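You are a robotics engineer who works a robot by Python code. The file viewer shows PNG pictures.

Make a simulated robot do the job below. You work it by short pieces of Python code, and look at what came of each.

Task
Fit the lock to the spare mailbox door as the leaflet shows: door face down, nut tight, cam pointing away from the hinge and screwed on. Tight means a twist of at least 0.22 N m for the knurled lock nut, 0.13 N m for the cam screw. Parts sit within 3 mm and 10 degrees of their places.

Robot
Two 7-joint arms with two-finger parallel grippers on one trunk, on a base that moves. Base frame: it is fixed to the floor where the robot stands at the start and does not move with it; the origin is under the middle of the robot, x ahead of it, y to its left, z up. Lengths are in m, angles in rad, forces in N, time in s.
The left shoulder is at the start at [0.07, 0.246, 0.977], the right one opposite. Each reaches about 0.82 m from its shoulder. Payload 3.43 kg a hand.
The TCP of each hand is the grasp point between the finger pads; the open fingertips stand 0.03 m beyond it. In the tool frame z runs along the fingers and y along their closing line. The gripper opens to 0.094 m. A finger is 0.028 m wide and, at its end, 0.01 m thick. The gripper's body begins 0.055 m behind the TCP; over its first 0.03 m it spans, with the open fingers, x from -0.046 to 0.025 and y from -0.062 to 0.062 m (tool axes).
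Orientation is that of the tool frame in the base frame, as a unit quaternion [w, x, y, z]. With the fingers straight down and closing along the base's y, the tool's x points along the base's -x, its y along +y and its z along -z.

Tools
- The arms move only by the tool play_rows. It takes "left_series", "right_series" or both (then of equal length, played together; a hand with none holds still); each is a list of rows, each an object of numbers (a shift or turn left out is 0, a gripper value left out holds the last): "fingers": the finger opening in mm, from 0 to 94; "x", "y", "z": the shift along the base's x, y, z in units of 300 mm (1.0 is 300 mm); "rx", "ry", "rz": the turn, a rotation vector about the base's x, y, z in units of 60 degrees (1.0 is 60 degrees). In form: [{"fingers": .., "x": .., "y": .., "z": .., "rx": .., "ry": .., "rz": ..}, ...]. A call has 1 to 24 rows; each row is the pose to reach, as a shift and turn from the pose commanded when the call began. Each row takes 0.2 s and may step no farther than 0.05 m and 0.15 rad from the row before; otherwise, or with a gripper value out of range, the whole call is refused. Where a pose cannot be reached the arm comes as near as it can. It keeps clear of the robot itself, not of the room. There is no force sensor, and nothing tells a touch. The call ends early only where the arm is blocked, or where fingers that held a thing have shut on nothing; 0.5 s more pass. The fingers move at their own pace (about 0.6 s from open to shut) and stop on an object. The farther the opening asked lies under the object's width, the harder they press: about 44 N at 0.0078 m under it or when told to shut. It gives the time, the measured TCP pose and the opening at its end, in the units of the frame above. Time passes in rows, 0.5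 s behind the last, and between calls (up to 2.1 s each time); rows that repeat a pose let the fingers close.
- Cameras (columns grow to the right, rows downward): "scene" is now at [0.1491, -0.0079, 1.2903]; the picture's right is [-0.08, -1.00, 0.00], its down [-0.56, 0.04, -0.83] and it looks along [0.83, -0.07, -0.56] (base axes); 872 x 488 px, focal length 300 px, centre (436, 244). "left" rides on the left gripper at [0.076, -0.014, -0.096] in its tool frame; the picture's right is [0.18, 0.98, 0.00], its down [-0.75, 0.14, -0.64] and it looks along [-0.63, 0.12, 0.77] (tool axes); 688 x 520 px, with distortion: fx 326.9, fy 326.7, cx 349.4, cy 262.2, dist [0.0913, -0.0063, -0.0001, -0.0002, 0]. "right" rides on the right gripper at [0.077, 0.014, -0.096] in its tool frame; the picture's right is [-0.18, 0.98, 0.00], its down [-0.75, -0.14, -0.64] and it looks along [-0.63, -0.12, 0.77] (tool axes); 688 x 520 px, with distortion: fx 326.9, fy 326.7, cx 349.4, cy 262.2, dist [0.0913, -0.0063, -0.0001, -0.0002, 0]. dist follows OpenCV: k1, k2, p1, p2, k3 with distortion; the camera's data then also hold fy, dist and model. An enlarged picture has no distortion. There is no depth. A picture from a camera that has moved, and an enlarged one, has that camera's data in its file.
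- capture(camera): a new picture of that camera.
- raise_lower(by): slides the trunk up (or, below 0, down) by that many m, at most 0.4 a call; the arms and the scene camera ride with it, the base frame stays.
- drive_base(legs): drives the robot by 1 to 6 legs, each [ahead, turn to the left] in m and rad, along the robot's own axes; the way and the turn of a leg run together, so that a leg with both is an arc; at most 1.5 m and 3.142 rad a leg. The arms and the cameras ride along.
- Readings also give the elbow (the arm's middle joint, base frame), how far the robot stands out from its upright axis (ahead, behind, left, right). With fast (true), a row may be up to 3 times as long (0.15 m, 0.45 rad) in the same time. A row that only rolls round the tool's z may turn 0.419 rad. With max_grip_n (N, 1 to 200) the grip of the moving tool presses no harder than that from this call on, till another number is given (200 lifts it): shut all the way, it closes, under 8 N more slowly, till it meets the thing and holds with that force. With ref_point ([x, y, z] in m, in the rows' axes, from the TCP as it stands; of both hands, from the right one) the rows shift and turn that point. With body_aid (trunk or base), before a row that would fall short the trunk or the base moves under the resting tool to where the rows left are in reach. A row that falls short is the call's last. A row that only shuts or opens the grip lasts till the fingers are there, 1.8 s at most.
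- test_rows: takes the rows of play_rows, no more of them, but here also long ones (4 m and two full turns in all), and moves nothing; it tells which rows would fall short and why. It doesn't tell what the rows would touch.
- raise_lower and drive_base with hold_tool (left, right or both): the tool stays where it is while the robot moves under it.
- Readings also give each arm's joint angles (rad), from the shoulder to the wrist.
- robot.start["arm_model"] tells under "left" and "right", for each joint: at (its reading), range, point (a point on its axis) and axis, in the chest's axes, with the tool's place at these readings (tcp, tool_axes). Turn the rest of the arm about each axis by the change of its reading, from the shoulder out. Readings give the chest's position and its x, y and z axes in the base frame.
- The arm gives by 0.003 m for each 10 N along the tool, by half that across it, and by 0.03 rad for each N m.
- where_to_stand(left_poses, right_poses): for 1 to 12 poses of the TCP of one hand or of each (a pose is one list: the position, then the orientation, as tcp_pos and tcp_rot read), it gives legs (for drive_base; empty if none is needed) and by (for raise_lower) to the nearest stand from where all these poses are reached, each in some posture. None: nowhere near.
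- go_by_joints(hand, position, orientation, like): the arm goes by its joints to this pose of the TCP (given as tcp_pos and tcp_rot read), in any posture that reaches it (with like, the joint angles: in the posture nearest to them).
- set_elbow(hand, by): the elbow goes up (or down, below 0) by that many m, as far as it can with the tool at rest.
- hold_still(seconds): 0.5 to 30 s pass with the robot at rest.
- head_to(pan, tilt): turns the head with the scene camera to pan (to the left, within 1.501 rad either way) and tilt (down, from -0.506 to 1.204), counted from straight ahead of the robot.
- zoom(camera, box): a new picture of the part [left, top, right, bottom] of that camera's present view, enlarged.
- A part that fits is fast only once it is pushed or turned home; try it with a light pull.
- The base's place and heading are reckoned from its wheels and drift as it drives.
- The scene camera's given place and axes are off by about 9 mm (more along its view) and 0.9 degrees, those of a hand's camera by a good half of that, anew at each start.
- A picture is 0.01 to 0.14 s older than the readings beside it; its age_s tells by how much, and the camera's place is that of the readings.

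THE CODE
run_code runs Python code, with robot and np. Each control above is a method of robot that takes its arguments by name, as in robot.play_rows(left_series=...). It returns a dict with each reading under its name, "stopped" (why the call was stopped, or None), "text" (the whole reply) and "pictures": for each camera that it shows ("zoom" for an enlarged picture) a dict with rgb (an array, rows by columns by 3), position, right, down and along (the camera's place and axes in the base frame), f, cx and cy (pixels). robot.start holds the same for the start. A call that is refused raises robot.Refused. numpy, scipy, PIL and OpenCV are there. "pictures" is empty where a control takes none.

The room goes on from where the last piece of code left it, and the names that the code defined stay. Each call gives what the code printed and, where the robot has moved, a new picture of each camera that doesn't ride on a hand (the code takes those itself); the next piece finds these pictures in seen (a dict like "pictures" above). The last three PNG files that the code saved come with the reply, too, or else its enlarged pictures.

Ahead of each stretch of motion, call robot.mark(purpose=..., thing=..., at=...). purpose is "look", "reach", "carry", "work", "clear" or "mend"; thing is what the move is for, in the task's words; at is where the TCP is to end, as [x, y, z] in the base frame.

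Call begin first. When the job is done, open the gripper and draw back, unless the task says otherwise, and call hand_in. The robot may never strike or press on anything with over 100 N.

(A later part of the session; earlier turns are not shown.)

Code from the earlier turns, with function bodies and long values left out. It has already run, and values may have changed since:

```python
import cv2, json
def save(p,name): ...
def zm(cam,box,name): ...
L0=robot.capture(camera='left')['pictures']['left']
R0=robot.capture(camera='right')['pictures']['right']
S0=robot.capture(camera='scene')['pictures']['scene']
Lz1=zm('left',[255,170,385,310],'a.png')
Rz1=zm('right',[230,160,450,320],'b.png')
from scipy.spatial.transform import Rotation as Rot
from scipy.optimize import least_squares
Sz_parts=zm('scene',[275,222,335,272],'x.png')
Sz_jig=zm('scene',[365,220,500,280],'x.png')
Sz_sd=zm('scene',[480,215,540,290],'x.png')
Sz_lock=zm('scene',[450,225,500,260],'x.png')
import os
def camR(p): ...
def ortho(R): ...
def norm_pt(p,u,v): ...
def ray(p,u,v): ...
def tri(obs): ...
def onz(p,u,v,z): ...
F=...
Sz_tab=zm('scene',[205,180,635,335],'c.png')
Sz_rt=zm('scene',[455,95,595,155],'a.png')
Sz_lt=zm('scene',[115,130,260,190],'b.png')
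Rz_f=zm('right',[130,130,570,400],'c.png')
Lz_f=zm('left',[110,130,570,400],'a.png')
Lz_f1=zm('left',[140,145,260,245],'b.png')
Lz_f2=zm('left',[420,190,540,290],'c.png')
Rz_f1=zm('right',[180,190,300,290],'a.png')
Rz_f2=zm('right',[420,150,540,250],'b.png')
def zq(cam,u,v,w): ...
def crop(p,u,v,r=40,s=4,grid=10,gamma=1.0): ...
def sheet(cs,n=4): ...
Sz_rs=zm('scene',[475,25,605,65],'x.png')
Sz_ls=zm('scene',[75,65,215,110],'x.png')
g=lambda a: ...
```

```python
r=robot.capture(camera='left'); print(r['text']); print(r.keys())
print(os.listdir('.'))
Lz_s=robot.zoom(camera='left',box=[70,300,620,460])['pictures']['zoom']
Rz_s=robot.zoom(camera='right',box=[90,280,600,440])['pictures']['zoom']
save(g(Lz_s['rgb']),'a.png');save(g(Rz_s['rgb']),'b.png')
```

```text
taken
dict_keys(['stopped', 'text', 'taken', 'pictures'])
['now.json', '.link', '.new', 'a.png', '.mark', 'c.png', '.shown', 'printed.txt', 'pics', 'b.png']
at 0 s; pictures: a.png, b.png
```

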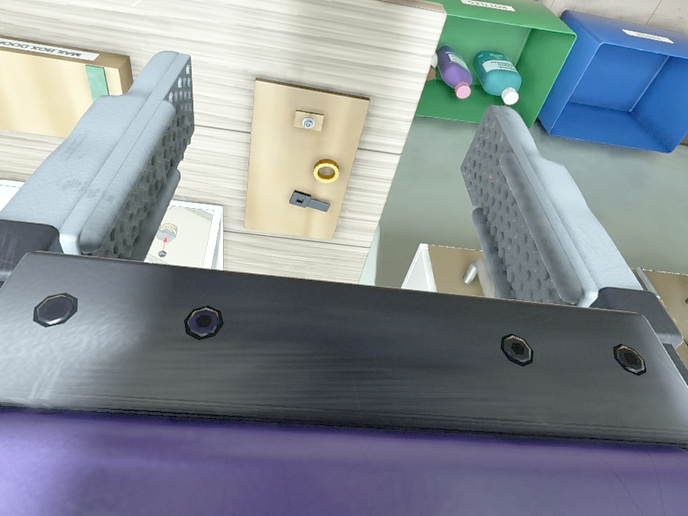

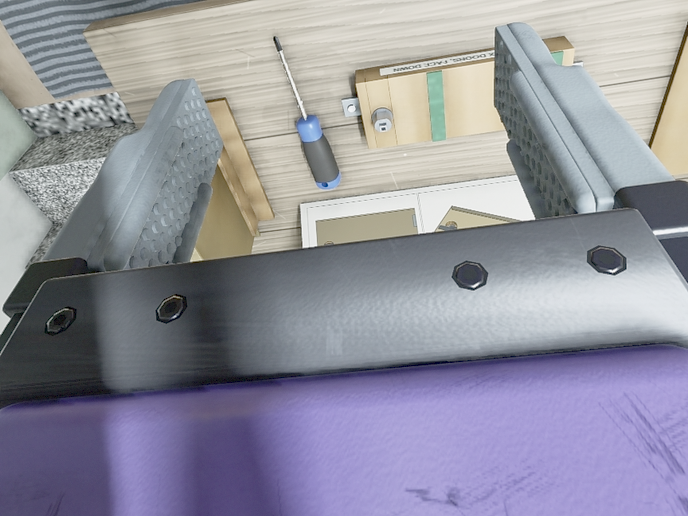

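```python
def q2R(q): return Rot.from_quat([q[1],q[2],q[3],q[0]]).as_matrix()
def R2q(R):
    q=Rot.from_matrix(R).as_quat(); return [float(q[3]),float(q[0]),float(q[1]),float(q[2])]
def rv(v): return cv2.Rodrigues(np.array(v,float))[0]
def logR(R): return Rot.from_matrix(R).as_rotvec()
st=robot.start
AM=st['arm_model']
# nominal mounts
NOM={}
for h,p,t in (('left',L0,[0.0765,-0.014,-0.096]),('right',R0,[0.0765,0.014,-0.096])):
    Rt=ortho(np.array(AM[h]['tool_axes']).T)
    NOM[h]=(Rt.T@ortho(camR(p)),np.array(t))
    print(h,NOM[h][0].T)
TP0={h:(ortho(np.array(AM[h]['tool_axes']).T),np.array(AM[h]['tcp'])+[0,0,0.977]) for h in('left','right')}
F['tab_near_left']=[(Sz_tab,31,353),(Lz_f,471,53)]
F['tab_near_right']=[(Sz_tab,849,310),(Rz_f,38,106)]
F['jig_near_left']=[(Sz_jig,104,312),(Lz_f1,192,145),(Rz_f2,510,161)]
F['green2_near_left']=[(Sz_jig,138,303),(Lz_f1,133,142),(Rz_f2,468,174)]
F['green2_near_right']=[(Sz_jig,187,302),(Lz_f1,58,131)]
F['jig_near_left_bot']=[(Sz_jig,110,381),(Lz_f1,235,93),(Rz_f2,470,115)]
# gripper features: (hand,pic,camname,key,signs,u,v)
G=[]
for h,p,c,uv in (('left',Lz_s,'left',[(55,310),(203.5,322),(517,349),(630,358)]),('right',Rz_s,'right',[(61,320),(171,308),(470,275),(607,260)]),
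                  ('right',Sz_rs,'scene',[(736,234),(609,234),(297,234),(167,234)]),('left',Sz_ls,'scene',[(677,753-488),(560,754-488),(270,756-488),(149,757-488)])):
    for (k,s),(u,v) in zip((('so',-1),('si',-1),('si',1),('so',1)),uv): G.append((h,p,c,k,(1,s),u,v))
G+=[('left',Lz_f1,'left','tip',(1,-1),477,89),('left',Lz_f1,'left','tip',(-1,-1),493,388),('left',Lz_f2,'left','tip',(1,1),231,57),('left',Lz_f2,'left','tip',(-1,1),118,310),
    ('right',Rz_f1,'right','tip',(1,-1),333,68),('right',Rz_f1,'right','tip',(-1,-1),440,311),('right',Rz_f2,'right','tip',(1,1),217,81),('right',Rz_f2,'right','tip',(-1,1),211,372),
    ('left',Sz_lt,'scene','tip',(1,1),211,358),('left',Sz_lt,'scene','tip',(-1,1),302,307),('right',Sz_rt,'scene','tip',(1,-1),676,363),('right',Sz_rt,'scene','tip',(-1,-1),617,321),('right',Sz_rt,'scene','tip',(1,1),153,374),('left',Sz_lt,'scene','tip',(1,-1),716,346)]
def camof(p):
    return min((('left',L0),('right',R0),('scene',S0)),key=lambda a:np.linalg.norm(a[1]['position']-p['position']))[0]
names=list(F)
obsF=[(names.index(k),camof(p),norm_pt(p,u,v)[:2],p['f']) for k in F for p,u,v in F[k]]
obsG=[(h,c,k,s,norm_pt(p,u,v)[:2],p['f']) for h,p,c,k,s,u,v in G]
planes=[['tray_near_right','tray_near_left','tray_far_left','tray_far_right'],['tab_near_left','tab_near_right','jig_near_left_bot'],['jig_near_right','jig_far_right','jig_near_left'],['green_near_right','green_far_right','green2_near_left','green2_near_right']]
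def unpack(x):
    M={h:(NOM[h][0]@rv(x[i*6:i*6+3]),NOM[h][1]+x[i*6+3:i*6+6]) for i,h in enumerate(('left','right'))}
    Rs=ortho(camR(S0)); C={'scene':(Rs@rv(x[12:15]),S0['position']+Rs@x[15:18])}
    T={h:(rv(x[18+i*6:21+i*6])@TP0[h][0],TP0[h][1]+x[21+i*6:24+i*6]) for i,h in enumerate(('left','right'))}
    for h in T: C[h]=(T[h][0]@M[h][0],T[h][1]+T[h][0]@M[h][1])
    gp=x[30:37];P=x[37:].reshape(-1,3)
    return M,C,T,gp,P
def res(x):
    M,C,T,gp,P=unpack(x);r=[]
    for i,c,n,f in obsF:
        q=C[c][0].T@(P[i]-C[c][1]);r+=list((q[:2]/q[2]-n)*f/1.2)
    for h,c,k,s,n,f in obsG:
        X={'so':[gp[0],gp[1],gp[3]],'si':[gp[0],gp[2],gp[3]],'tip':gp[4:7]}[k]*np.array([s[0],s[1],1])
        q=C[c][0].T@(T[h][0]@X+T[h][1]-C[c][1]);r+=list((q[:2]/q[2]-n)*f/(2.5 if k=='tip' else 1))
    for pl in planes:
        z=np.array([P[names.index(k)][2] for k in pl]);r+=list((z-z.mean())/0.0002)
    r+=list(x[0:3]/0.006)+list(x[3:6]/0.003)+list(x[6:9]/0.006)+list(x[9:12]/0.003)+list(x[12:15]/0.01)+list(x[15:18]/0.007)
    r+=list(x[18:21]/0.001)+list(x[21:24]/0.0007)+list(x[24:27]/0.001)+list(x[27:30]/0.0007)
    r+=[(gp[6]-0.03)/0.0005,(gp[4]-0.014)/0.001,(gp[5]-0.048)/0.001]
    return np.array(r)
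x0=np.concatenate([np.zeros(30),[0.015,0.04,0.022,-0.05,0.014,0.048,0.03],np.concatenate([tri(F[k])[0] for k in names])])
sol=least_squares(res,x0,x_scale=1e-3,loss='soft_l1')
M,C,T,gp,P=unpack(sol.x)
sd=np.sqrt(np.diag(np.linalg.inv(sol.jac.T@sol.jac)))
print(sol.cost);print(sol.x[:30].reshape(-1,6));print(sd[:30].reshape(-1,6));print(gp,sd[30:37])
for i,k in enumerate(names): print(k,P[i],sd[37+3*i:40+3*i])
print(np.round(res(sol.x),1))
```

```text
left [[ 0.1858  0.9826 -0.0015]
 [-0.7542  0.1416 -0.6412]
 [-0.6298  0.1202  0.7674]]
right [[-0.1842  0.9829  0.0004]
 [-0.7544 -0.1412 -0.6411]
 [-0.6301 -0.1184  0.7674]]
21.328882337110045
[[-0.0117  0.0089  0.0089 -0.0001  0.0012  0.0008]
 [ 0.0033  0.005  -0.0011  0.0022  0.0007 -0.0068]
 [-0.0135 -0.005  -0.0062  0.0013  0.0039  0.0114]
 [ 0.     -0.0001  0.0001 -0.0001  0.      0.    ]
 [-0.0002 -0.     -0.0002  0.0001  0.      0.    ]]
[[0.0038 0.0014 0.0015 0.0006 0.0002 0.0007]
 [0.0037 0.0013 0.0014 0.0006 0.0002 0.0007]
 [0.0034 0.0013 0.0011 0.0008 0.0014 0.0011]
 [0.0009 0.0009 0.001  0.0006 0.0007 0.0005]
 [0.0009 0.0009 0.001  0.0006 0.0007 0.0005]]
[ 0.0244  0.0394  0.0216 -0.0643  0.0138  0.0479  0.03  ] [0.0004 0.0001 0.0001 0.0006 0.0001 0.0002 0.0005]
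tray_near_right [0.6688 0.1919 0.8655] [0.0016 0.0008 0.0017]
tray_near_left [0.671  0.3115 0.8656] [0.0017 0.0011 0.0017]
tray_far_left [0.8904 0.3078 0.8656] [0.0029 0.0014 0.0017]
tray_far_right [0.8878 0.1876 0.8656] [0.0029 0.0011 0.0017]
screw [0.7038 0.2509 0.8777] [0.0018 0.001  0.0016]
nut [0.7666 0.2797 0.876 ] [0.0021 0.0011 0.0018]
camhole [0.8177 0.2544 0.8727] [0.0024 0.0011 0.0019]
lock [ 0.7123 -0.1303  0.9131] [0.0021 0.0009 0.0017]
sdtip [ 0.6113 -0.2276  0.8636] [0.0018 0.0012 0.0019]
bolt [ 0.712  -0.1646  0.8661] [0.0022 0.0011 0.0019]
jig_near_right [ 0.6675 -0.152   0.8879] [0.0016 0.0009 0.0014]
jig_far_right [ 0.7565 -0.1523  0.8879] [0.0021 0.001  0.0014]
green_near_right [ 0.6664 -0.0781  0.8911] [0.0016 0.0008 0.0014]
green_far_right [ 0.7572 -0.0783  0.8911] [0.0021 0.0009 0.0014]
rack_near [ 0.6752 -0.3041  0.8652] [0.0022 0.0017 0.0021]
rack_far [ 0.8771 -0.3054  0.8628] [0.0042 0.0022 0.0031]
tab_near_left [0.5727 0.3619 0.859 ] [0.0016 0.0014 0.0015]
tab_near_right [ 0.5734 -0.4223  0.859 ] [0.0017 0.0021 0.0015]
jig_near_left [0.6675 0.0694 0.8879] [0.0015 0.0007 0.0014]
green2_near_left [0.6675 0.0575 0.8911] [0.0015 0.0006 0.0014]
green2_near_right [0.6674 0.0414 0.8911] [0.0015 0.0007 0.0014]
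jig_near_left_bot [0.6675 0.0691 0.859 ] [0.0016 0.0007 0.0015]
[-0.2 -0.1 -0.9 -0.   0.6  0.1  0.   0.3  0.9 -0.4 -0.6  0.6  1.   0.3  1.1  0.5 -0.1 -0.4 -0.8 -0.5 -0.7 -0.2  0.1  0.2 -0.1  0.2  0.2  0.1 -0.
  0.2 -0.2  0.3  0.1 -0.1 -0.3 -0.5  0.2 -0.2 -0.9 -0.5  0.1  0.   0.3  0.1  0.2  0.   0.3  0.  -0.1 -0.  -0.2 -0.  -0.1  0.1 -0.3  0.3 -0.2 -0.2
 -0.7 -0.5 -0.1  0.3 -0.1  0.2  0.3 -0.3  0.4 -0.3 -0.4 -0.  -0.6 -0.   0.5  0.1  1.   0.1 -0.2 -0.6 -0.1 -0.3  0.  -0.   0.  -0.  -1.   0.7 -0.5
  0.1 -0.1  0.3  0.2  0.6 -0.4  0.5  0.6 -0.1  0.6 -0.2  0.4 -0.2  2.1 -0.4  0.6 -0.4  0.3  0.1  0.2 -1.2 -0.  -0.2  0.1  0.3 -0.1  1.2 -0.4  0.5
  0.3  0.2  0.  -0.1 -0.2 -0.3 -0.3  0.2  0.2  0.1  0.1 -0.1  0.  -0.2  0.5 -0.1 -0.2 -0.2 -0.2  0.1  0.   0.1  0.   0.1 -0.2  0.5  0.2 -0.3 -0.3
 -0.2 -0.4 -0.1  0.6 -0.  -0.   0.6  0.2 -2.7 -0.6  0.1  0.5 -0.2 -0.  -0.  -0.6 -0.3 -0.4 -0.1  0.1 -0.1 -0.3  0.3  0.1 -0.2 -0.1 -0.   0.1  0.1
 -0.1 -0.   0.1 -0.1 -0.1  0.1 -1.9  1.5  1.5 -0.   0.4  0.3  0.5  0.8 -0.2  0.7  0.2 -2.3 -1.4 -0.5 -0.6  0.2  0.6  1.6  0.  -0.1  0.1 -0.2  0.
  0.1 -0.2 -0.  -0.2  0.1  0.   0.   0.  -0.2 -0.1]
at 0 s; pictures: none, as the robot has not moved
```

```python
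MOUNT=dict(M); SC=(rv(sol.x[12:15]),sol.x[15:18].copy()); P0=dict(zip(names,P)); C0=dict(C)
def setpose(p,R,t):
    q=dict(p);q['position']=np.array(t);q['right'],q['down'],q['along']=R[:,0],R[:,1],R[:,2];return q
def fixS(p):
    R=ortho(camR(p));return setpose(p,R@SC[0],p['position']+R@SC[1])
def proj(p,X):
    q=(np.atleast_2d(X)-p['position'])@camR(p)
    if 'dist' in p:
        K=np.array([[p['f'],0,p['cx']],[0,p['fy'],p['cy']],[0,0,1]])
        return cv2.projectPoints(q.astype(float),np.zeros(3),np.zeros(3),K,np.array(p['dist']))[0][:,0]
    return q[:,:2]/q[:,2:]*p['f']+[p['cx'],p['cy']]
def onpl(p,u,v,n,X0):
    o,d=ray(p,u,v);n=np.array(n,float);return o+d*(n@(np.array(X0)-o))/(n@d)
D1=fixS(zm('scene',[535,230,595,272],'a.png'))
D2=fixS(zm('scene',[515,156,600,212],'b.png'))
D3=fixS(zm('scene',[510,180,570,226],'c.png'))
```

```text
at 0 s; pictures: a.png, b.png, c.png
```

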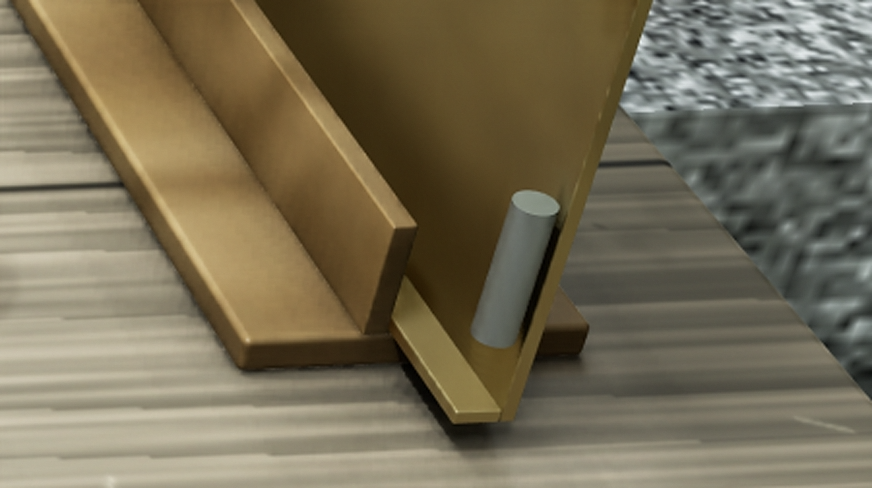

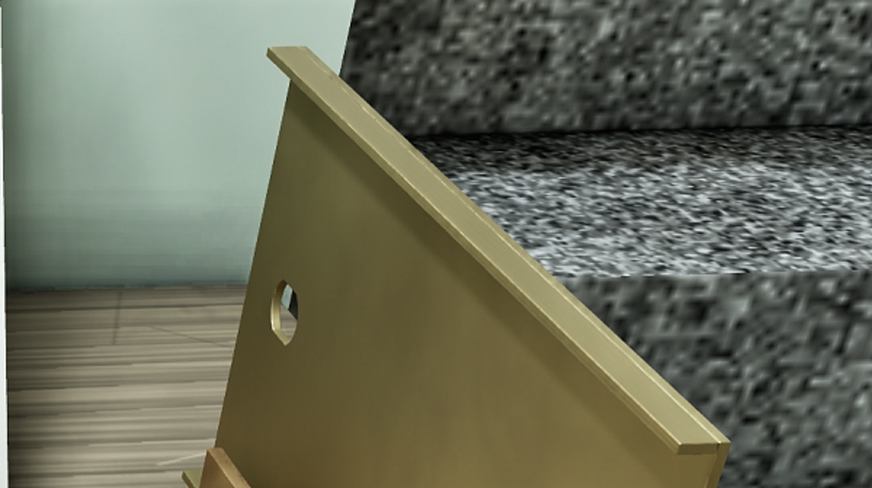

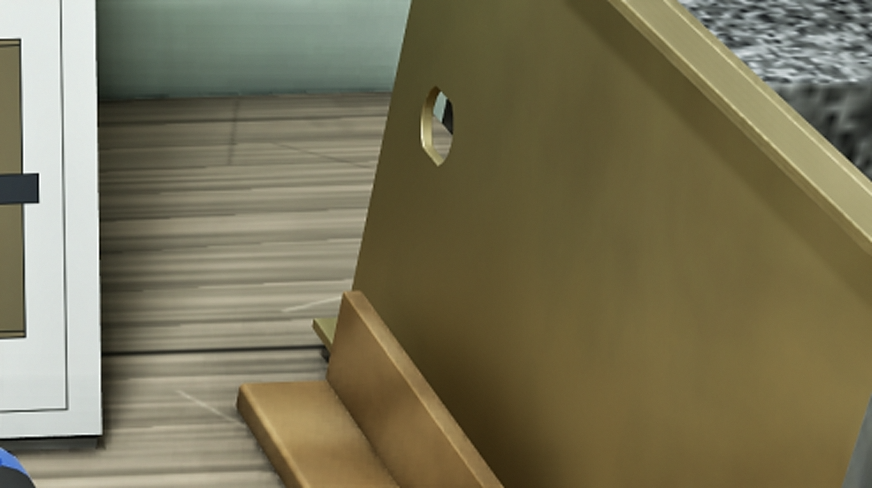

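```python
ob=[(D1,(0,0,0,0),514,420),(D1,(0,1,0,0),455,422),(D1,(0,1,0,1),457,413),(D2,(0,0,1,0),730,443),(D2,(0,1,1,0),680,445),(D2,(0,1,1,-1),678,454),(D2,(1,0,1,0),305,46),(D2,(1,1,1,0),268,48),(D3,(1,1,0,1),314,319)]
def rd(x):
    R=rv([0,0,x[2]])@rv([x[3],0,0]);o=np.array([x[0],x[1],0.8652]);r=[]
    for p,c,u,v in ob: r+=list(proj(p,o+R@np.array([c[0]*x[4],c[1]*x[5],c[2]*x[6]+c[3]*x[7]]))[0]-[u,v])
    return np.array(r)
s=least_squares(rd,[0.65,-0.34,0,0,0.25,0.012,0.14,0.002],x_scale=1e-3);print(s.x,np.round(s.fun,1))
x=s.x;Rd=rv([0,0,x[2]])@rv([x[3],0,0]);od=np.array([x[0],x[1],0.8652])
print('plate',Rd.T@(onpl(D1,500,421,Rd[:,0],od)-od),Rd.T@(onpl(D2,719,443,Rd[:,0],od)-od))
for uv in [(420,125),(454,125),(438,86),(438,165),(437,125.5)]: print(Rd.T@(onpl(D3,*uv,Rd[:,1],od+Rd[:,1]*0.003)-od))
print('rack',onz(D1,246,343,0.8652),onz(D1,589,326,0.8652),onz(D1,365,335,0.8652),onz(D1,388,333,0.8652),onz(D3,241,386,0.8652))
print(onpl(D1,396,227,[1,0,0],onz(D1,365,335,0.8652)))
SL=fixS(Sz_lock)
c=P0['lock']
for n,uv in dict(sqtop=(382,149),bartop=(381,181),flangetop=(376,262),flangebot=(375,273)).items(): print(n,onpl(SL,*uv,[1,0,0],c))
for uv in [(356,138),(402,137),(410,161),(364,163),(365,142),(396,141),(400,157),(370,158)]: print(onz(SL,*uv,c[2])-c)
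for uv in [(322,181),(439,181),(356,207),(421,204)]: print(onz(SL,*uv,0.9075)-c)
for uv in [(304,262),(447,262)]: print(onz(SL,*uv,0.891)-c)
SP=fixS(Sz_parts);LP=setpose(Lz1,*C0['left'])
print('nut',[onz(LP,*uv,0.876) for uv in [(353,306),(424,306),(363,306),(414,306)]])
print('cam',[onz(SP,*uv,0.8727) for uv in [(485,76),(568,83),(536,124),(453,117),(385,74),(358,100),(499,88),(529,91),(517,109),(486,106)]])
print('screw',[onz(LP,*uv,0.872) for uv in [(320,166),(356,166)]],[onz(LP,*uv,0.876) for uv in [(327,170),(349,170)]])
SD=fixS(Sz_sd);RZ=setpose(Rz1,*C0['right'])
print('sd',tri([(SD,418,226),(RZ,275,232)]),onz(RZ,326,390,0.875),onz(RZ,275,330,0.875),onz(RZ,338,312,0.875))
ST=fixS(Sz_tab);S0f=fixS(S0)
print('leaflet',onz(ST,301,182,0.859),onz(ST,616,171,0.859))
print('wall',onz(ST,191,118,0.859))
```

```text
[ 0.6482 -0.3462  0.0032 -0.0018  0.2561  0.0115  0.1462  0.0022] [-0.5 -0.6 -0.3  0.2  0.6  0.2  0.5  0.3  0.2  0.1 -0.6 -0.   0.   0.3 -0.2 -0.7  0.2  0.2]
plate [-0.      0.0026 -0.0002] [-0.      0.0027  0.1463]
[0.235  0.003  0.0692]
[0.216 0.003 0.078]
[0.2295 0.003  0.0824]
[0.22   0.003  0.0651]
[0.2253 0.003  0.0735]
rack [ 0.6748 -0.3046  0.8652] [ 0.6754 -0.374   0.8652] [ 0.6756 -0.3288  0.8652] [ 0.6759 -0.3336  0.8652] [ 0.8731 -0.3042  0.8652]
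[ 0.6756 -0.3286  0.8913]
sqtop [ 0.7123 -0.1303  0.9131]
bartop [ 0.7123 -0.1305  0.9069]
flangetop [ 0.7123 -0.1308  0.891 ]
flangebot [ 0.7123 -0.1308  0.8888]
[0.0035 0.0037 0.    ]
[ 0.0033 -0.0038  0.    ]
[-0.0038 -0.0039  0.    ]
[-0.0038  0.0036  0.    ]
[0.0022 0.0024 0.    ]
[ 0.0022 -0.0026  0.    ]
[-0.0025 -0.0025  0.    ]
[-0.0025  0.0024  0.    ]
[-0.0002  0.0095 -0.0056]
[-0.0016 -0.0094 -0.0056]
[-0.0081  0.0052 -0.0056]
[-0.0079 -0.0053 -0.0056]
[ 0.0008  0.0113 -0.0221]
[-0.0009 -0.0121 -0.0221]
nut [array([0.769 , 0.2653, 0.876 ]), array([0.7639, 0.2942, 0.876 ]), array([0.7683, 0.2694, 0.876 ]), array([0.7646, 0.2901, 0.876 ])]
cam [array([0.8293, 0.2633, 0.8727]), array([0.8243, 0.2407, 0.8727]), array([0.8048, 0.244 , 0.8727]), array([0.8097, 0.2661, 0.8727]), array([0.8322, 0.2896, 0.8727]), array([0.8197, 0.2928, 0.8727]), array([0.8231, 0.258 , 0.8727]), array([0.821 , 0.2499, 0.8727]), array([0.8124, 0.2507, 0.8727]), array([0.8144, 0.259 , 0.8727])]
screw [array([0.7063, 0.244 , 0.872 ]), array([0.7039, 0.2575, 0.872 ])] [array([0.705 , 0.2468, 0.876 ]), array([0.7036, 0.255 , 0.876 ])]
sd (array([ 0.7143, -0.2194,  0.8684]), array([0., 0.])) [ 0.8236 -0.2153  0.875 ] [ 0.7738 -0.2336  0.875 ] [ 0.7676 -0.1967  0.875 ]
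leaflet [0.8586 0.1602 0.859 ] [ 0.858  -0.2642  0.859 ]
wall [1.0671 0.3634 0.859 ]
at 0 s; pictures: none, as the robot has not moved
```

```python
def fk(h,q,full=False):
    m=AM[h];R=np.eye(3);t=np.zeros(3);pts=[];axs=[]
    for i in range(7):
        a=np.array(m['axis'][i]);a=a/np.linalg.norm(a);p=np.array(m['point'][i])
        pts.append(R@p+t);axs.append(R@a)
        Ri=rv(a*(q[i]-m['at'][i]));t=R@(p-Ri@p)+t;R=R@Ri
    Rt=R@TP0[h][0];pt=R@np.array(m['tcp'])+t
    return (Rt,pt,np.array(pts),np.array(axs)) if full else (Rt,pt)
def ik(h,R,p,q0,it=60,cen=0.0):
    q=np.array(q0,float);rg=np.array(AM[h]['range'])
    for _ in range(it):
        Rt,pt,pts,axs=fk(h,q,True);e=np.r_[p-pt,0.3*logR(R@Rt.T)]
        J=np.vstack([np.cross(axs,pt-pts).T,0.3*axs.T]);Jp=J.T@np.linalg.inv(J@J.T+1e-5*np.eye(6))
        gq=np.maximum(0,rg[:,0]+0.35-q)-np.maximum(0,q-rg[:,1]+0.35)
        dq=Jp@e+(np.eye(7)-Jp@J)@gq*cen
        q=np.clip(q+dq*min(1,0.2/(np.abs(dq).max()+1e-9)),rg[:,0],rg[:,1])
    return q,np.linalg.norm(e)
def Rdown(deg):
    a=np.radians(deg);x=np.array([np.cos(a),np.sin(a),0]);z=np.array([0,0,-1.]);return np.array([x,np.cross(z,x),z]).T
Rhor=np.array([[0,1,0],[0,0,1],[1,0,0.]]).T
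def simpath(h,q,wps,base,zc,cen=0.1):
    Rb=rv([0,0,base[2]]);tb=np.array([base[0],base[1],zc])
    R,p=fk(h,q)
    for name,Rw,pw in wps:
        R1=Rb.T@Rw;p1=Rb.T@(np.array(pw)-tb);w=logR(R1@R.T);em=0
        for s in np.linspace(0,1,16)[1:]:
            q,e=ik(h,rv(w*s)@R,p+(p1-p)*s,q,12,cen);em=max(em,e)
        R,p=R1,p1
        print('  ',h,name,np.round(q,2),'err %.4f'%em,'elbow',np.round(Rb@fk(h,q,True)[2][3]+tb,3))
WR=[('above',Rdown(180),[0.772,-0.34,1.08]),('grasp',Rdown(180),[0.772,-0.34,1.027]),('lift',Rdown(180),[0.772,-0.34,1.08]),('over',Rhor,[0.6235,-0.03,0.95]),('place',Rhor,[0.6235,-0.03,0.897]),('back',Rhor,[0.59,-0.03,0.897])]
WL=[('nut',Rdown(180),[0.767,0.28,0.897]),('hover',Rdown(180),[0.712,-0.13,1.03]),('lock',Rdown(180),[0.712,-0.13,0.93]),('cam',Rdown(257),[0.818,0.254,0.897]),('mid',Rdown(180),[0.75,0.1,0.97]),('lock',Rdown(90),[0.712,-0.13,0.94])]
for base,zc in (((0.2,0,0),1.15),((0.2185,-0.022,-0.2),1.1),((0.2185,-0.022,-0.2),1.2)):
    print(base,zc);simpath('right',AM['right']['at'],WR,base,zc);simpath('left',AM['left']['at'],WL,base,zc)
r=robot.where_to_stand(left_poses=[list(p)+R2q(R) for n,R,p in WL],right_poses=[list(p)+R2q(R) for n,R,p in WR]);print(r['text'])
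LF=setpose(Lz_f,*C0['left'])
print('cabinet corner',tri([(ST,70,155),(LF,441,324)]))
```

```text
(0.2, 0, 0) 1.15
   right above [ 2.53  0.43  0.22  1.35 -0.07 -1.48  0.54] err 0.0000 elbow [ 0.447 -0.361  1.351]
   right grasp [ 2.46  0.44  0.21  1.41 -0.15 -1.33  0.5 ] err 0.0000 elbow [ 0.459 -0.364  1.337]
   right lift [ 2.53  0.43  0.22  1.35 -0.07 -1.48  0.54] err 0.0000 elbow [ 0.447 -0.361  1.351]
   right over [ 2.09 -0.36  0.63  2.2  -0.31  2.4   0.41] err 0.0000 elbow [ 0.512 -0.128  1.261]
   right place [ 1.78 -0.23  0.58  2.07 -0.79  2.67  0.04] err 0.0000 elbow [ 0.547 -0.165  1.183]
   right back [ 1.84 -0.4   0.56  2.13 -0.65  2.76  0.13] err 0.0028 elbow [ 0.527 -0.119  1.196]
   left nut [ 2.24  0.2   0.1   1.48 -0.05 -0.92  0.36] err 0.0000 elbow [0.511 0.301 1.303]
   left hover [ 2.17 -0.37  0.82  0.93 -0.04 -1.56  1.37] err 0.0000 elbow [0.498 0.121 1.281]
   left lock [ 1.76 -0.24  1.16  0.96 -0.68 -1.58  1.57] err 0.0000 elbow [0.542 0.151 1.191]
   left cam [ 1.87  0.51  0.83  1.18 -0.68 -1.37  2.19] err 0.0000 elbow [0.527 0.37  1.208]
   left mid [ 1.93  0.43  1.11  1.48 -0.74 -1.57  1.39] err 0.0000 elbow [0.531 0.343 1.234]
   left lock [ 1.62 -0.19  1.43  0.96 -0.89 -1.78  0.13] err 0.0000 elbow [0.548 0.162 1.159]
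(0.2185, -0.022, -0.2) 1.1
   right above [ 2.44  0.09  0.29  1.1   0.24 -1.66  0.51] err 0.0000 elbow [ 0.438 -0.337  1.303]
   right grasp [ 2.4   0.1   0.27  1.19  0.17 -1.49  0.45] err 0.0000 elbow [ 0.445 -0.34   1.295]
   right lift [ 2.44  0.09  0.29  1.1   0.24 -1.66  0.51] err 0.0000 elbow [ 0.438 -0.337  1.303]
   right over [ 2.23 -0.4   0.88  2.16 -0.2   2.21  0.34] err 0.0026 elbow [ 0.475 -0.188  1.244]
   right place [ 1.69 -0.16  0.87  2.06 -0.94  2.54 -0.26] err 0.0000 elbow [ 0.528 -0.267  1.115]
   right back [ 1.42 -0.01  0.98  2.12 -1.44  2.74 -0.73] err 0.0000 elbow [ 0.521 -0.308  1.041]
   left nut [ 2.61  0.47 -0.15  1.79 -0.22 -0.91  0.4 ] err 0.0000 elbow [0.514 0.308 1.306]
   left hover [ 2.56 -0.17  0.57  1.39  0.2  -1.39  1.24] err 0.0000 elbow [0.496 0.106 1.322]
   left lock [ 2.32 -0.09  0.67  1.47 -0.19 -1.18  1.36] err 0.0000 elbow [0.549 0.118 1.278]
   left cam [ 2.45  0.41 -0.05  1.57 -0.1  -1.    1.75] err 0.0000 elbow [0.548 0.281 1.285]
   left mid [ 2.6   0.43  0.38  1.82 -0.33 -1.2   1.05] err 0.0000 elbow [0.515 0.283 1.316]
   left lock [ 2.13  0.11  0.96  1.46 -0.51 -1.4   0.07] err 0.0000 elbow [0.588 0.162 1.24 ]
(0.2185, -0.022, -0.2) 1.2
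   right above [ 2.34  0.11  0.28  1.25  0.08 -1.36  0.43] err 0.0000 elbow [ 0.455 -0.346  1.381]
   right grasp [ 2.26  0.1   0.26  1.27  0.02 -1.22  0.39] err 0.0000 elbow [ 0.469 -0.347  1.362]
   right lift [ 2.34  0.11  0.28  1.25  0.08 -1.36  0.43] err 0.0000 elbow [ 0.455 -0.346  1.381]
   right over [ 1.74 -0.38  0.69  1.94 -0.7   2.47  0.06] err 0.0000 elbow [ 0.519 -0.207  1.222]
   right place [ 1.27 -0.07  0.82  1.79 -1.24  2.41 -0.29] err 0.0000 elbow [ 0.51  -0.289  1.097]
   right back [ 1.18 -0.03  0.84  1.85 -1.46  2.54 -0.48] err 0.0000 elbow [ 0.498 -0.299  1.072]
   left nut [ 2.33  0.49 -0.11  1.73 -0.29 -0.66  0.33] err 0.0000 elbow [0.564 0.3   1.354]
   left hover [ 2.4  -0.2   0.55  1.47  0.03 -1.12  1.2 ] err 0.0000 elbow [0.526 0.092 1.389]
   left lock [ 2.08 -0.1   0.66  1.43 -0.43 -1.01  1.41] err 0.0000 elbow [0.582 0.107 1.32 ]
   left cam [ 2.19  0.49  0.05  1.5  -0.29 -0.82  1.78] err 0.0000 elbow [0.584 0.292 1.325]
   left mid [ 2.37  0.45  0.39  1.83 -0.59 -0.97  1.1 ] err 0.0000 elbow [0.56  0.28  1.371]
   left lock [ 1.92  0.09  0.93  1.44 -0.74 -1.24  0.08] err 0.0000 elbow [0.61  0.151 1.282]
legs: [[0.0, -0.244], [0.3092, 0.0], [0.0, 0.244]]
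by: 0.2
cabinet corner (array([0.7899, 0.3913, 0.9474]), array([0.0016, 0.0016]))
at 0 s; pictures: scene
```

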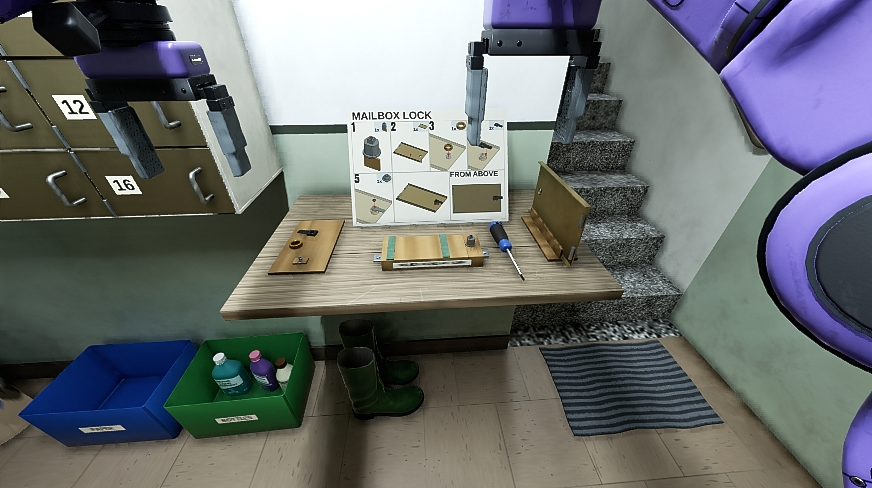

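```python
CMD={h:(TP0[h][0].copy(),TP0[h][1].copy()) for h in TP0}
def mkrow(h,R,p,f=None):
    R0_,p0=CMD[h];d=(np.array(p)-p0)/0.3;w=logR(R@R0_.T)/np.radians(60)
    r=dict(x=float(d[0]),y=float(d[1]),z=float(d[2]),rx=float(w[0]),ry=float(w[1]),rz=float(w[2]))
    if f is not None: r['fingers']=float(f)
    return r
for base,zc in (((0.2,0,0),1.22),((0.2185,-0.022,-0.2),1.22),((0.2185,-0.022,-0.2),1.15),((0.2,-0.012,-0.12),1.22)):
    Rb=rv([0,0,base[2]]);tb=np.array([base[0],base[1],zc-0.977])
    for h,W in (('right',WR),('left',WL)):
        rows=[mkrow(h,Rb.T@R,Rb.T@(np.array(p)-tb)) for n,R,p in W]
        print(base,zc,h,robot.test_rows(**{h+'_series':rows})['text'])
```

```text
(0.2, 0, 0) 1.22 right every row is in reach
(0.2, 0, 0) 1.22 left every row is in reach
(0.2185, -0.022, -0.2) 1.22 right every row is in reach
(0.2185, -0.022, -0.2) 1.22 left every row is in reach
(0.2185, -0.022, -0.2) 1.15 right every row is in reach
(0.2185, -0.022, -0.2) 1.15 left every row is in reach
(0.2, -0.012, -0.12) 1.22 right every row is in reach
(0.2, -0.012, -0.12) 1.22 left every row is in reach
at 0 s; pictures: scene
```

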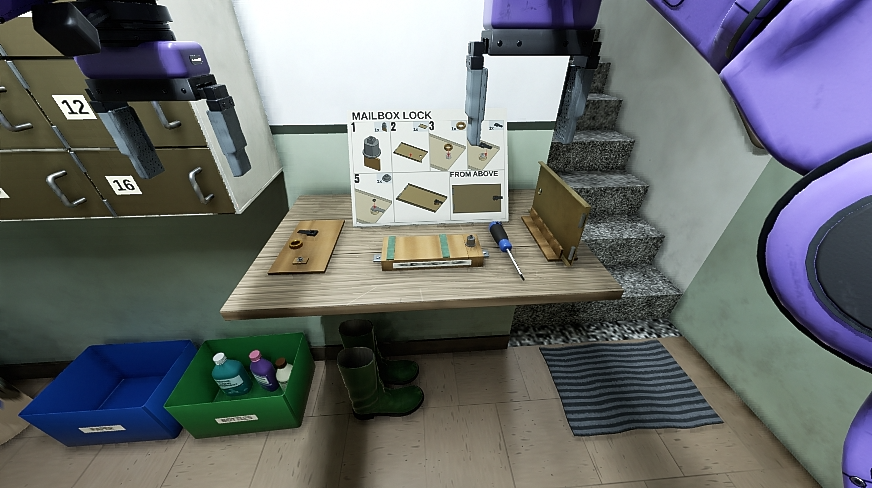

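```python
robot.mark(purpose='reach',thing='spare mailbox door',at=[0.68,-0.23,1.21])
r=robot.raise_lower(by=0.22,hold_tool='both');print(r['text'])
r=robot.drive_base(legs=[[0.215,-0.17]]);print(r['text'])
LAST=r
```

```text
time_s: 3.7
left_tcp_pos: [0.5299, 0.2558, 1.1714]
left_tcp_rot: [0.0, 0.0, 1.0, 0.0]
left_finger_gap: 0.094
left_joint angles: [2.751, 0.145, 0.108, 1.553, 0.227, -1.442, 0.524]
left_elbow: [0.2054, 0.2865, 1.4507]
right_tcp_pos: [0.5013, -0.1309, 1.2099]
right_tcp_rot: [0.002, 0.0, 1.0, 0.001]
right_finger_gap: 0.094
right_joint angles: [2.834, -0.037, 0.291, 1.539, 0.396, -1.541, 0.756]
right_elbow: [0.1803, -0.226, 1.4615]
trunk travel left (down, up): [-0.777, 0.063]
robot x, y, heading: [-0.0033, 0.0007, 0.002]
stands out: [0.586, 0.272, 0.341, 0.309]
chest position: [0.0009, 0.0001, 1.1962]
chest axes: [[1.0, 0.0, -0.0001], [0.0, 1.0, 0.0], [0.0001, 0.0, 1.0]]
head pan, tilt: [-0.08, 0.592]
time_s: 5.8
left_tcp_pos: [0.7775, 0.1478, 1.1707]
left_tcp_rot: [0.0, 0.081, 0.997, 0.0]
left_finger_gap: 0.094
left_joint angles: [2.752, 0.145, 0.108, 1.552, 0.229, -1.443, 0.525]
left_elbow: [0.4647, 0.2308, 1.4498]
right_tcp_pos: [0.6856, -0.2275, 1.211]
right_tcp_rot: [0.0, 0.081, 0.997, 0.0]
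right_finger_gap: 0.094
right_joint angles: [2.836, -0.037, 0.291, 1.539, 0.398, -1.545, 0.757]
right_elbow: [0.3561, -0.2701, 1.4619]
trunk travel left (down, up): [-0.775, 0.065]
robot x, y, heading: [0.2124, -0.0147, -0.165]
stands out: [0.588, 0.272, 0.34, 0.309]
chest position: [0.2154, -0.0178, 1.194]
chest axes: [[0.9868, -0.1621, -0.002], [0.1621, 0.9868, 0.0003], [0.0019, -0.0006, 1.0]]
head pan, tilt: [-0.08, 0.592]
at 6 s; pictures: scene
```

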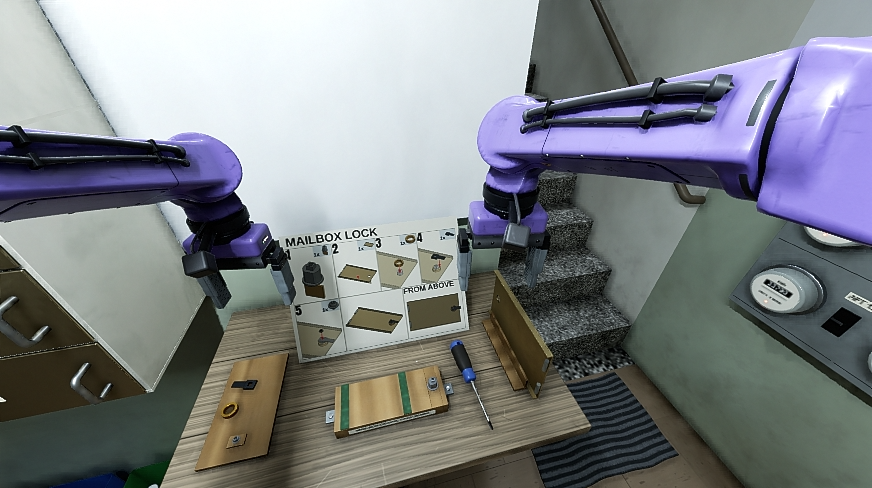

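```python
def Z(cam,box): return robot.zoom(camera=cam,box=[int(round(b)) for b in box])['pictures']['zoom']
def cap(cam): return robot.capture(camera=cam)['pictures'][cam]
S1=cap('scene');L1=cap('left');R1=cap('right');ST1=LAST
S1a=Z('scene',[320,355,460,445]);S1b=Z('scene',[180,345,310,478]);S1c=Z('scene',[440,262,570,435])
save(S1a,'a.png');save(S1b,'b.png');save(S1c,'c.png')
```

```text
at 6 s; pictures: a.png, b.png, c.png
```

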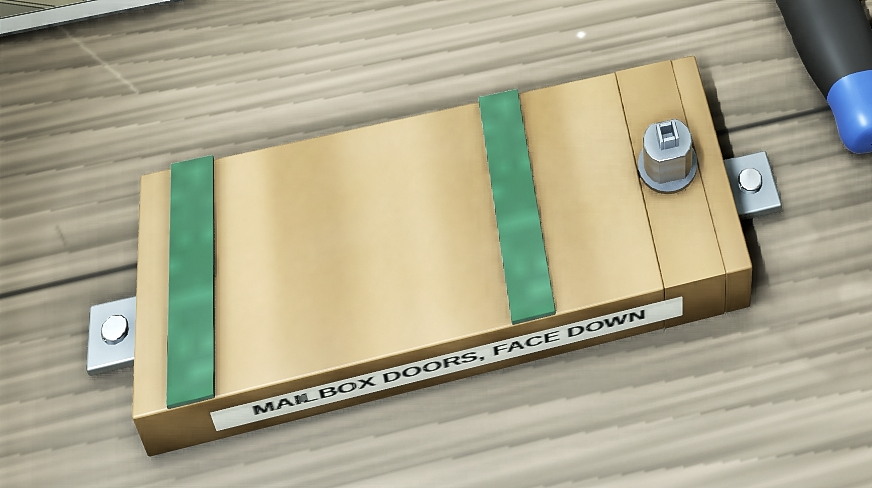

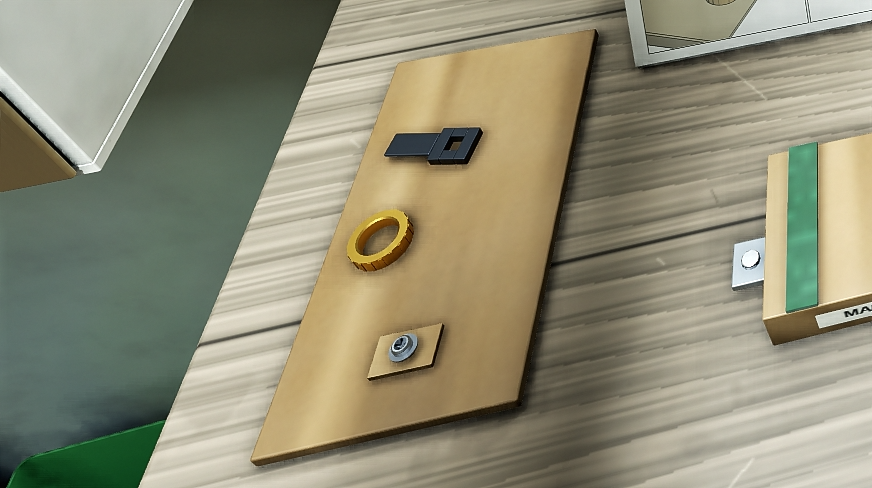

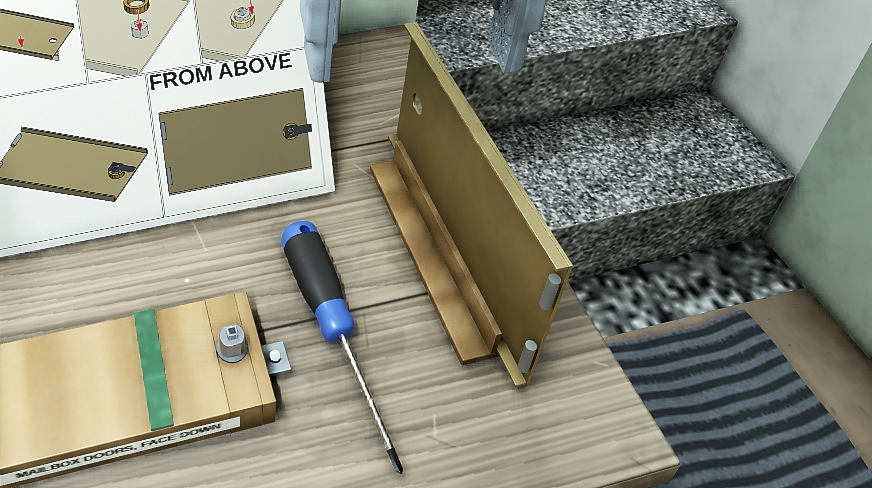

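```python
save(L1,'a.png');save(R1,'b.png');save(Z('scene',[412,230,462,288]),'c.png')
```

```text
at 6 s; pictures: a.png, b.png, c.png
```

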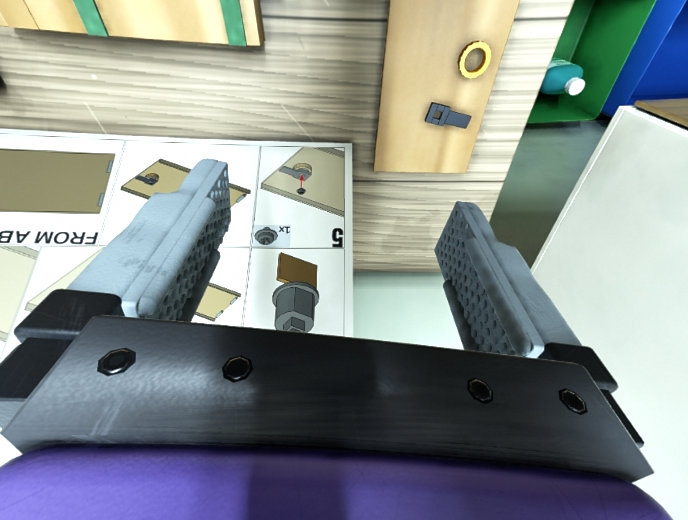

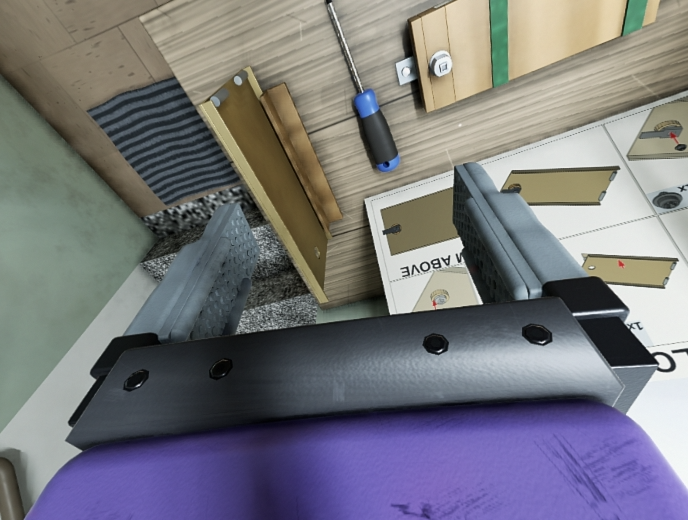

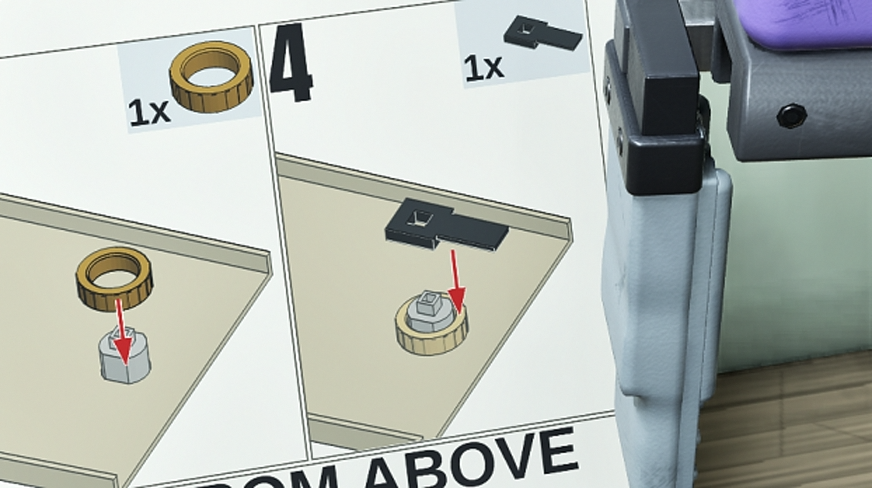

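```python
L1a=Z('left',[200,0,520,200]);R1a=Z('right',[180,50,420,320]);R1b=Z('right',[380,0,670,150])
save(L1a,'a.png');save(R1a,'b.png');save(R1b,'c.png')
```

```text
at 6 s; pictures: a.png, b.png, c.png
```

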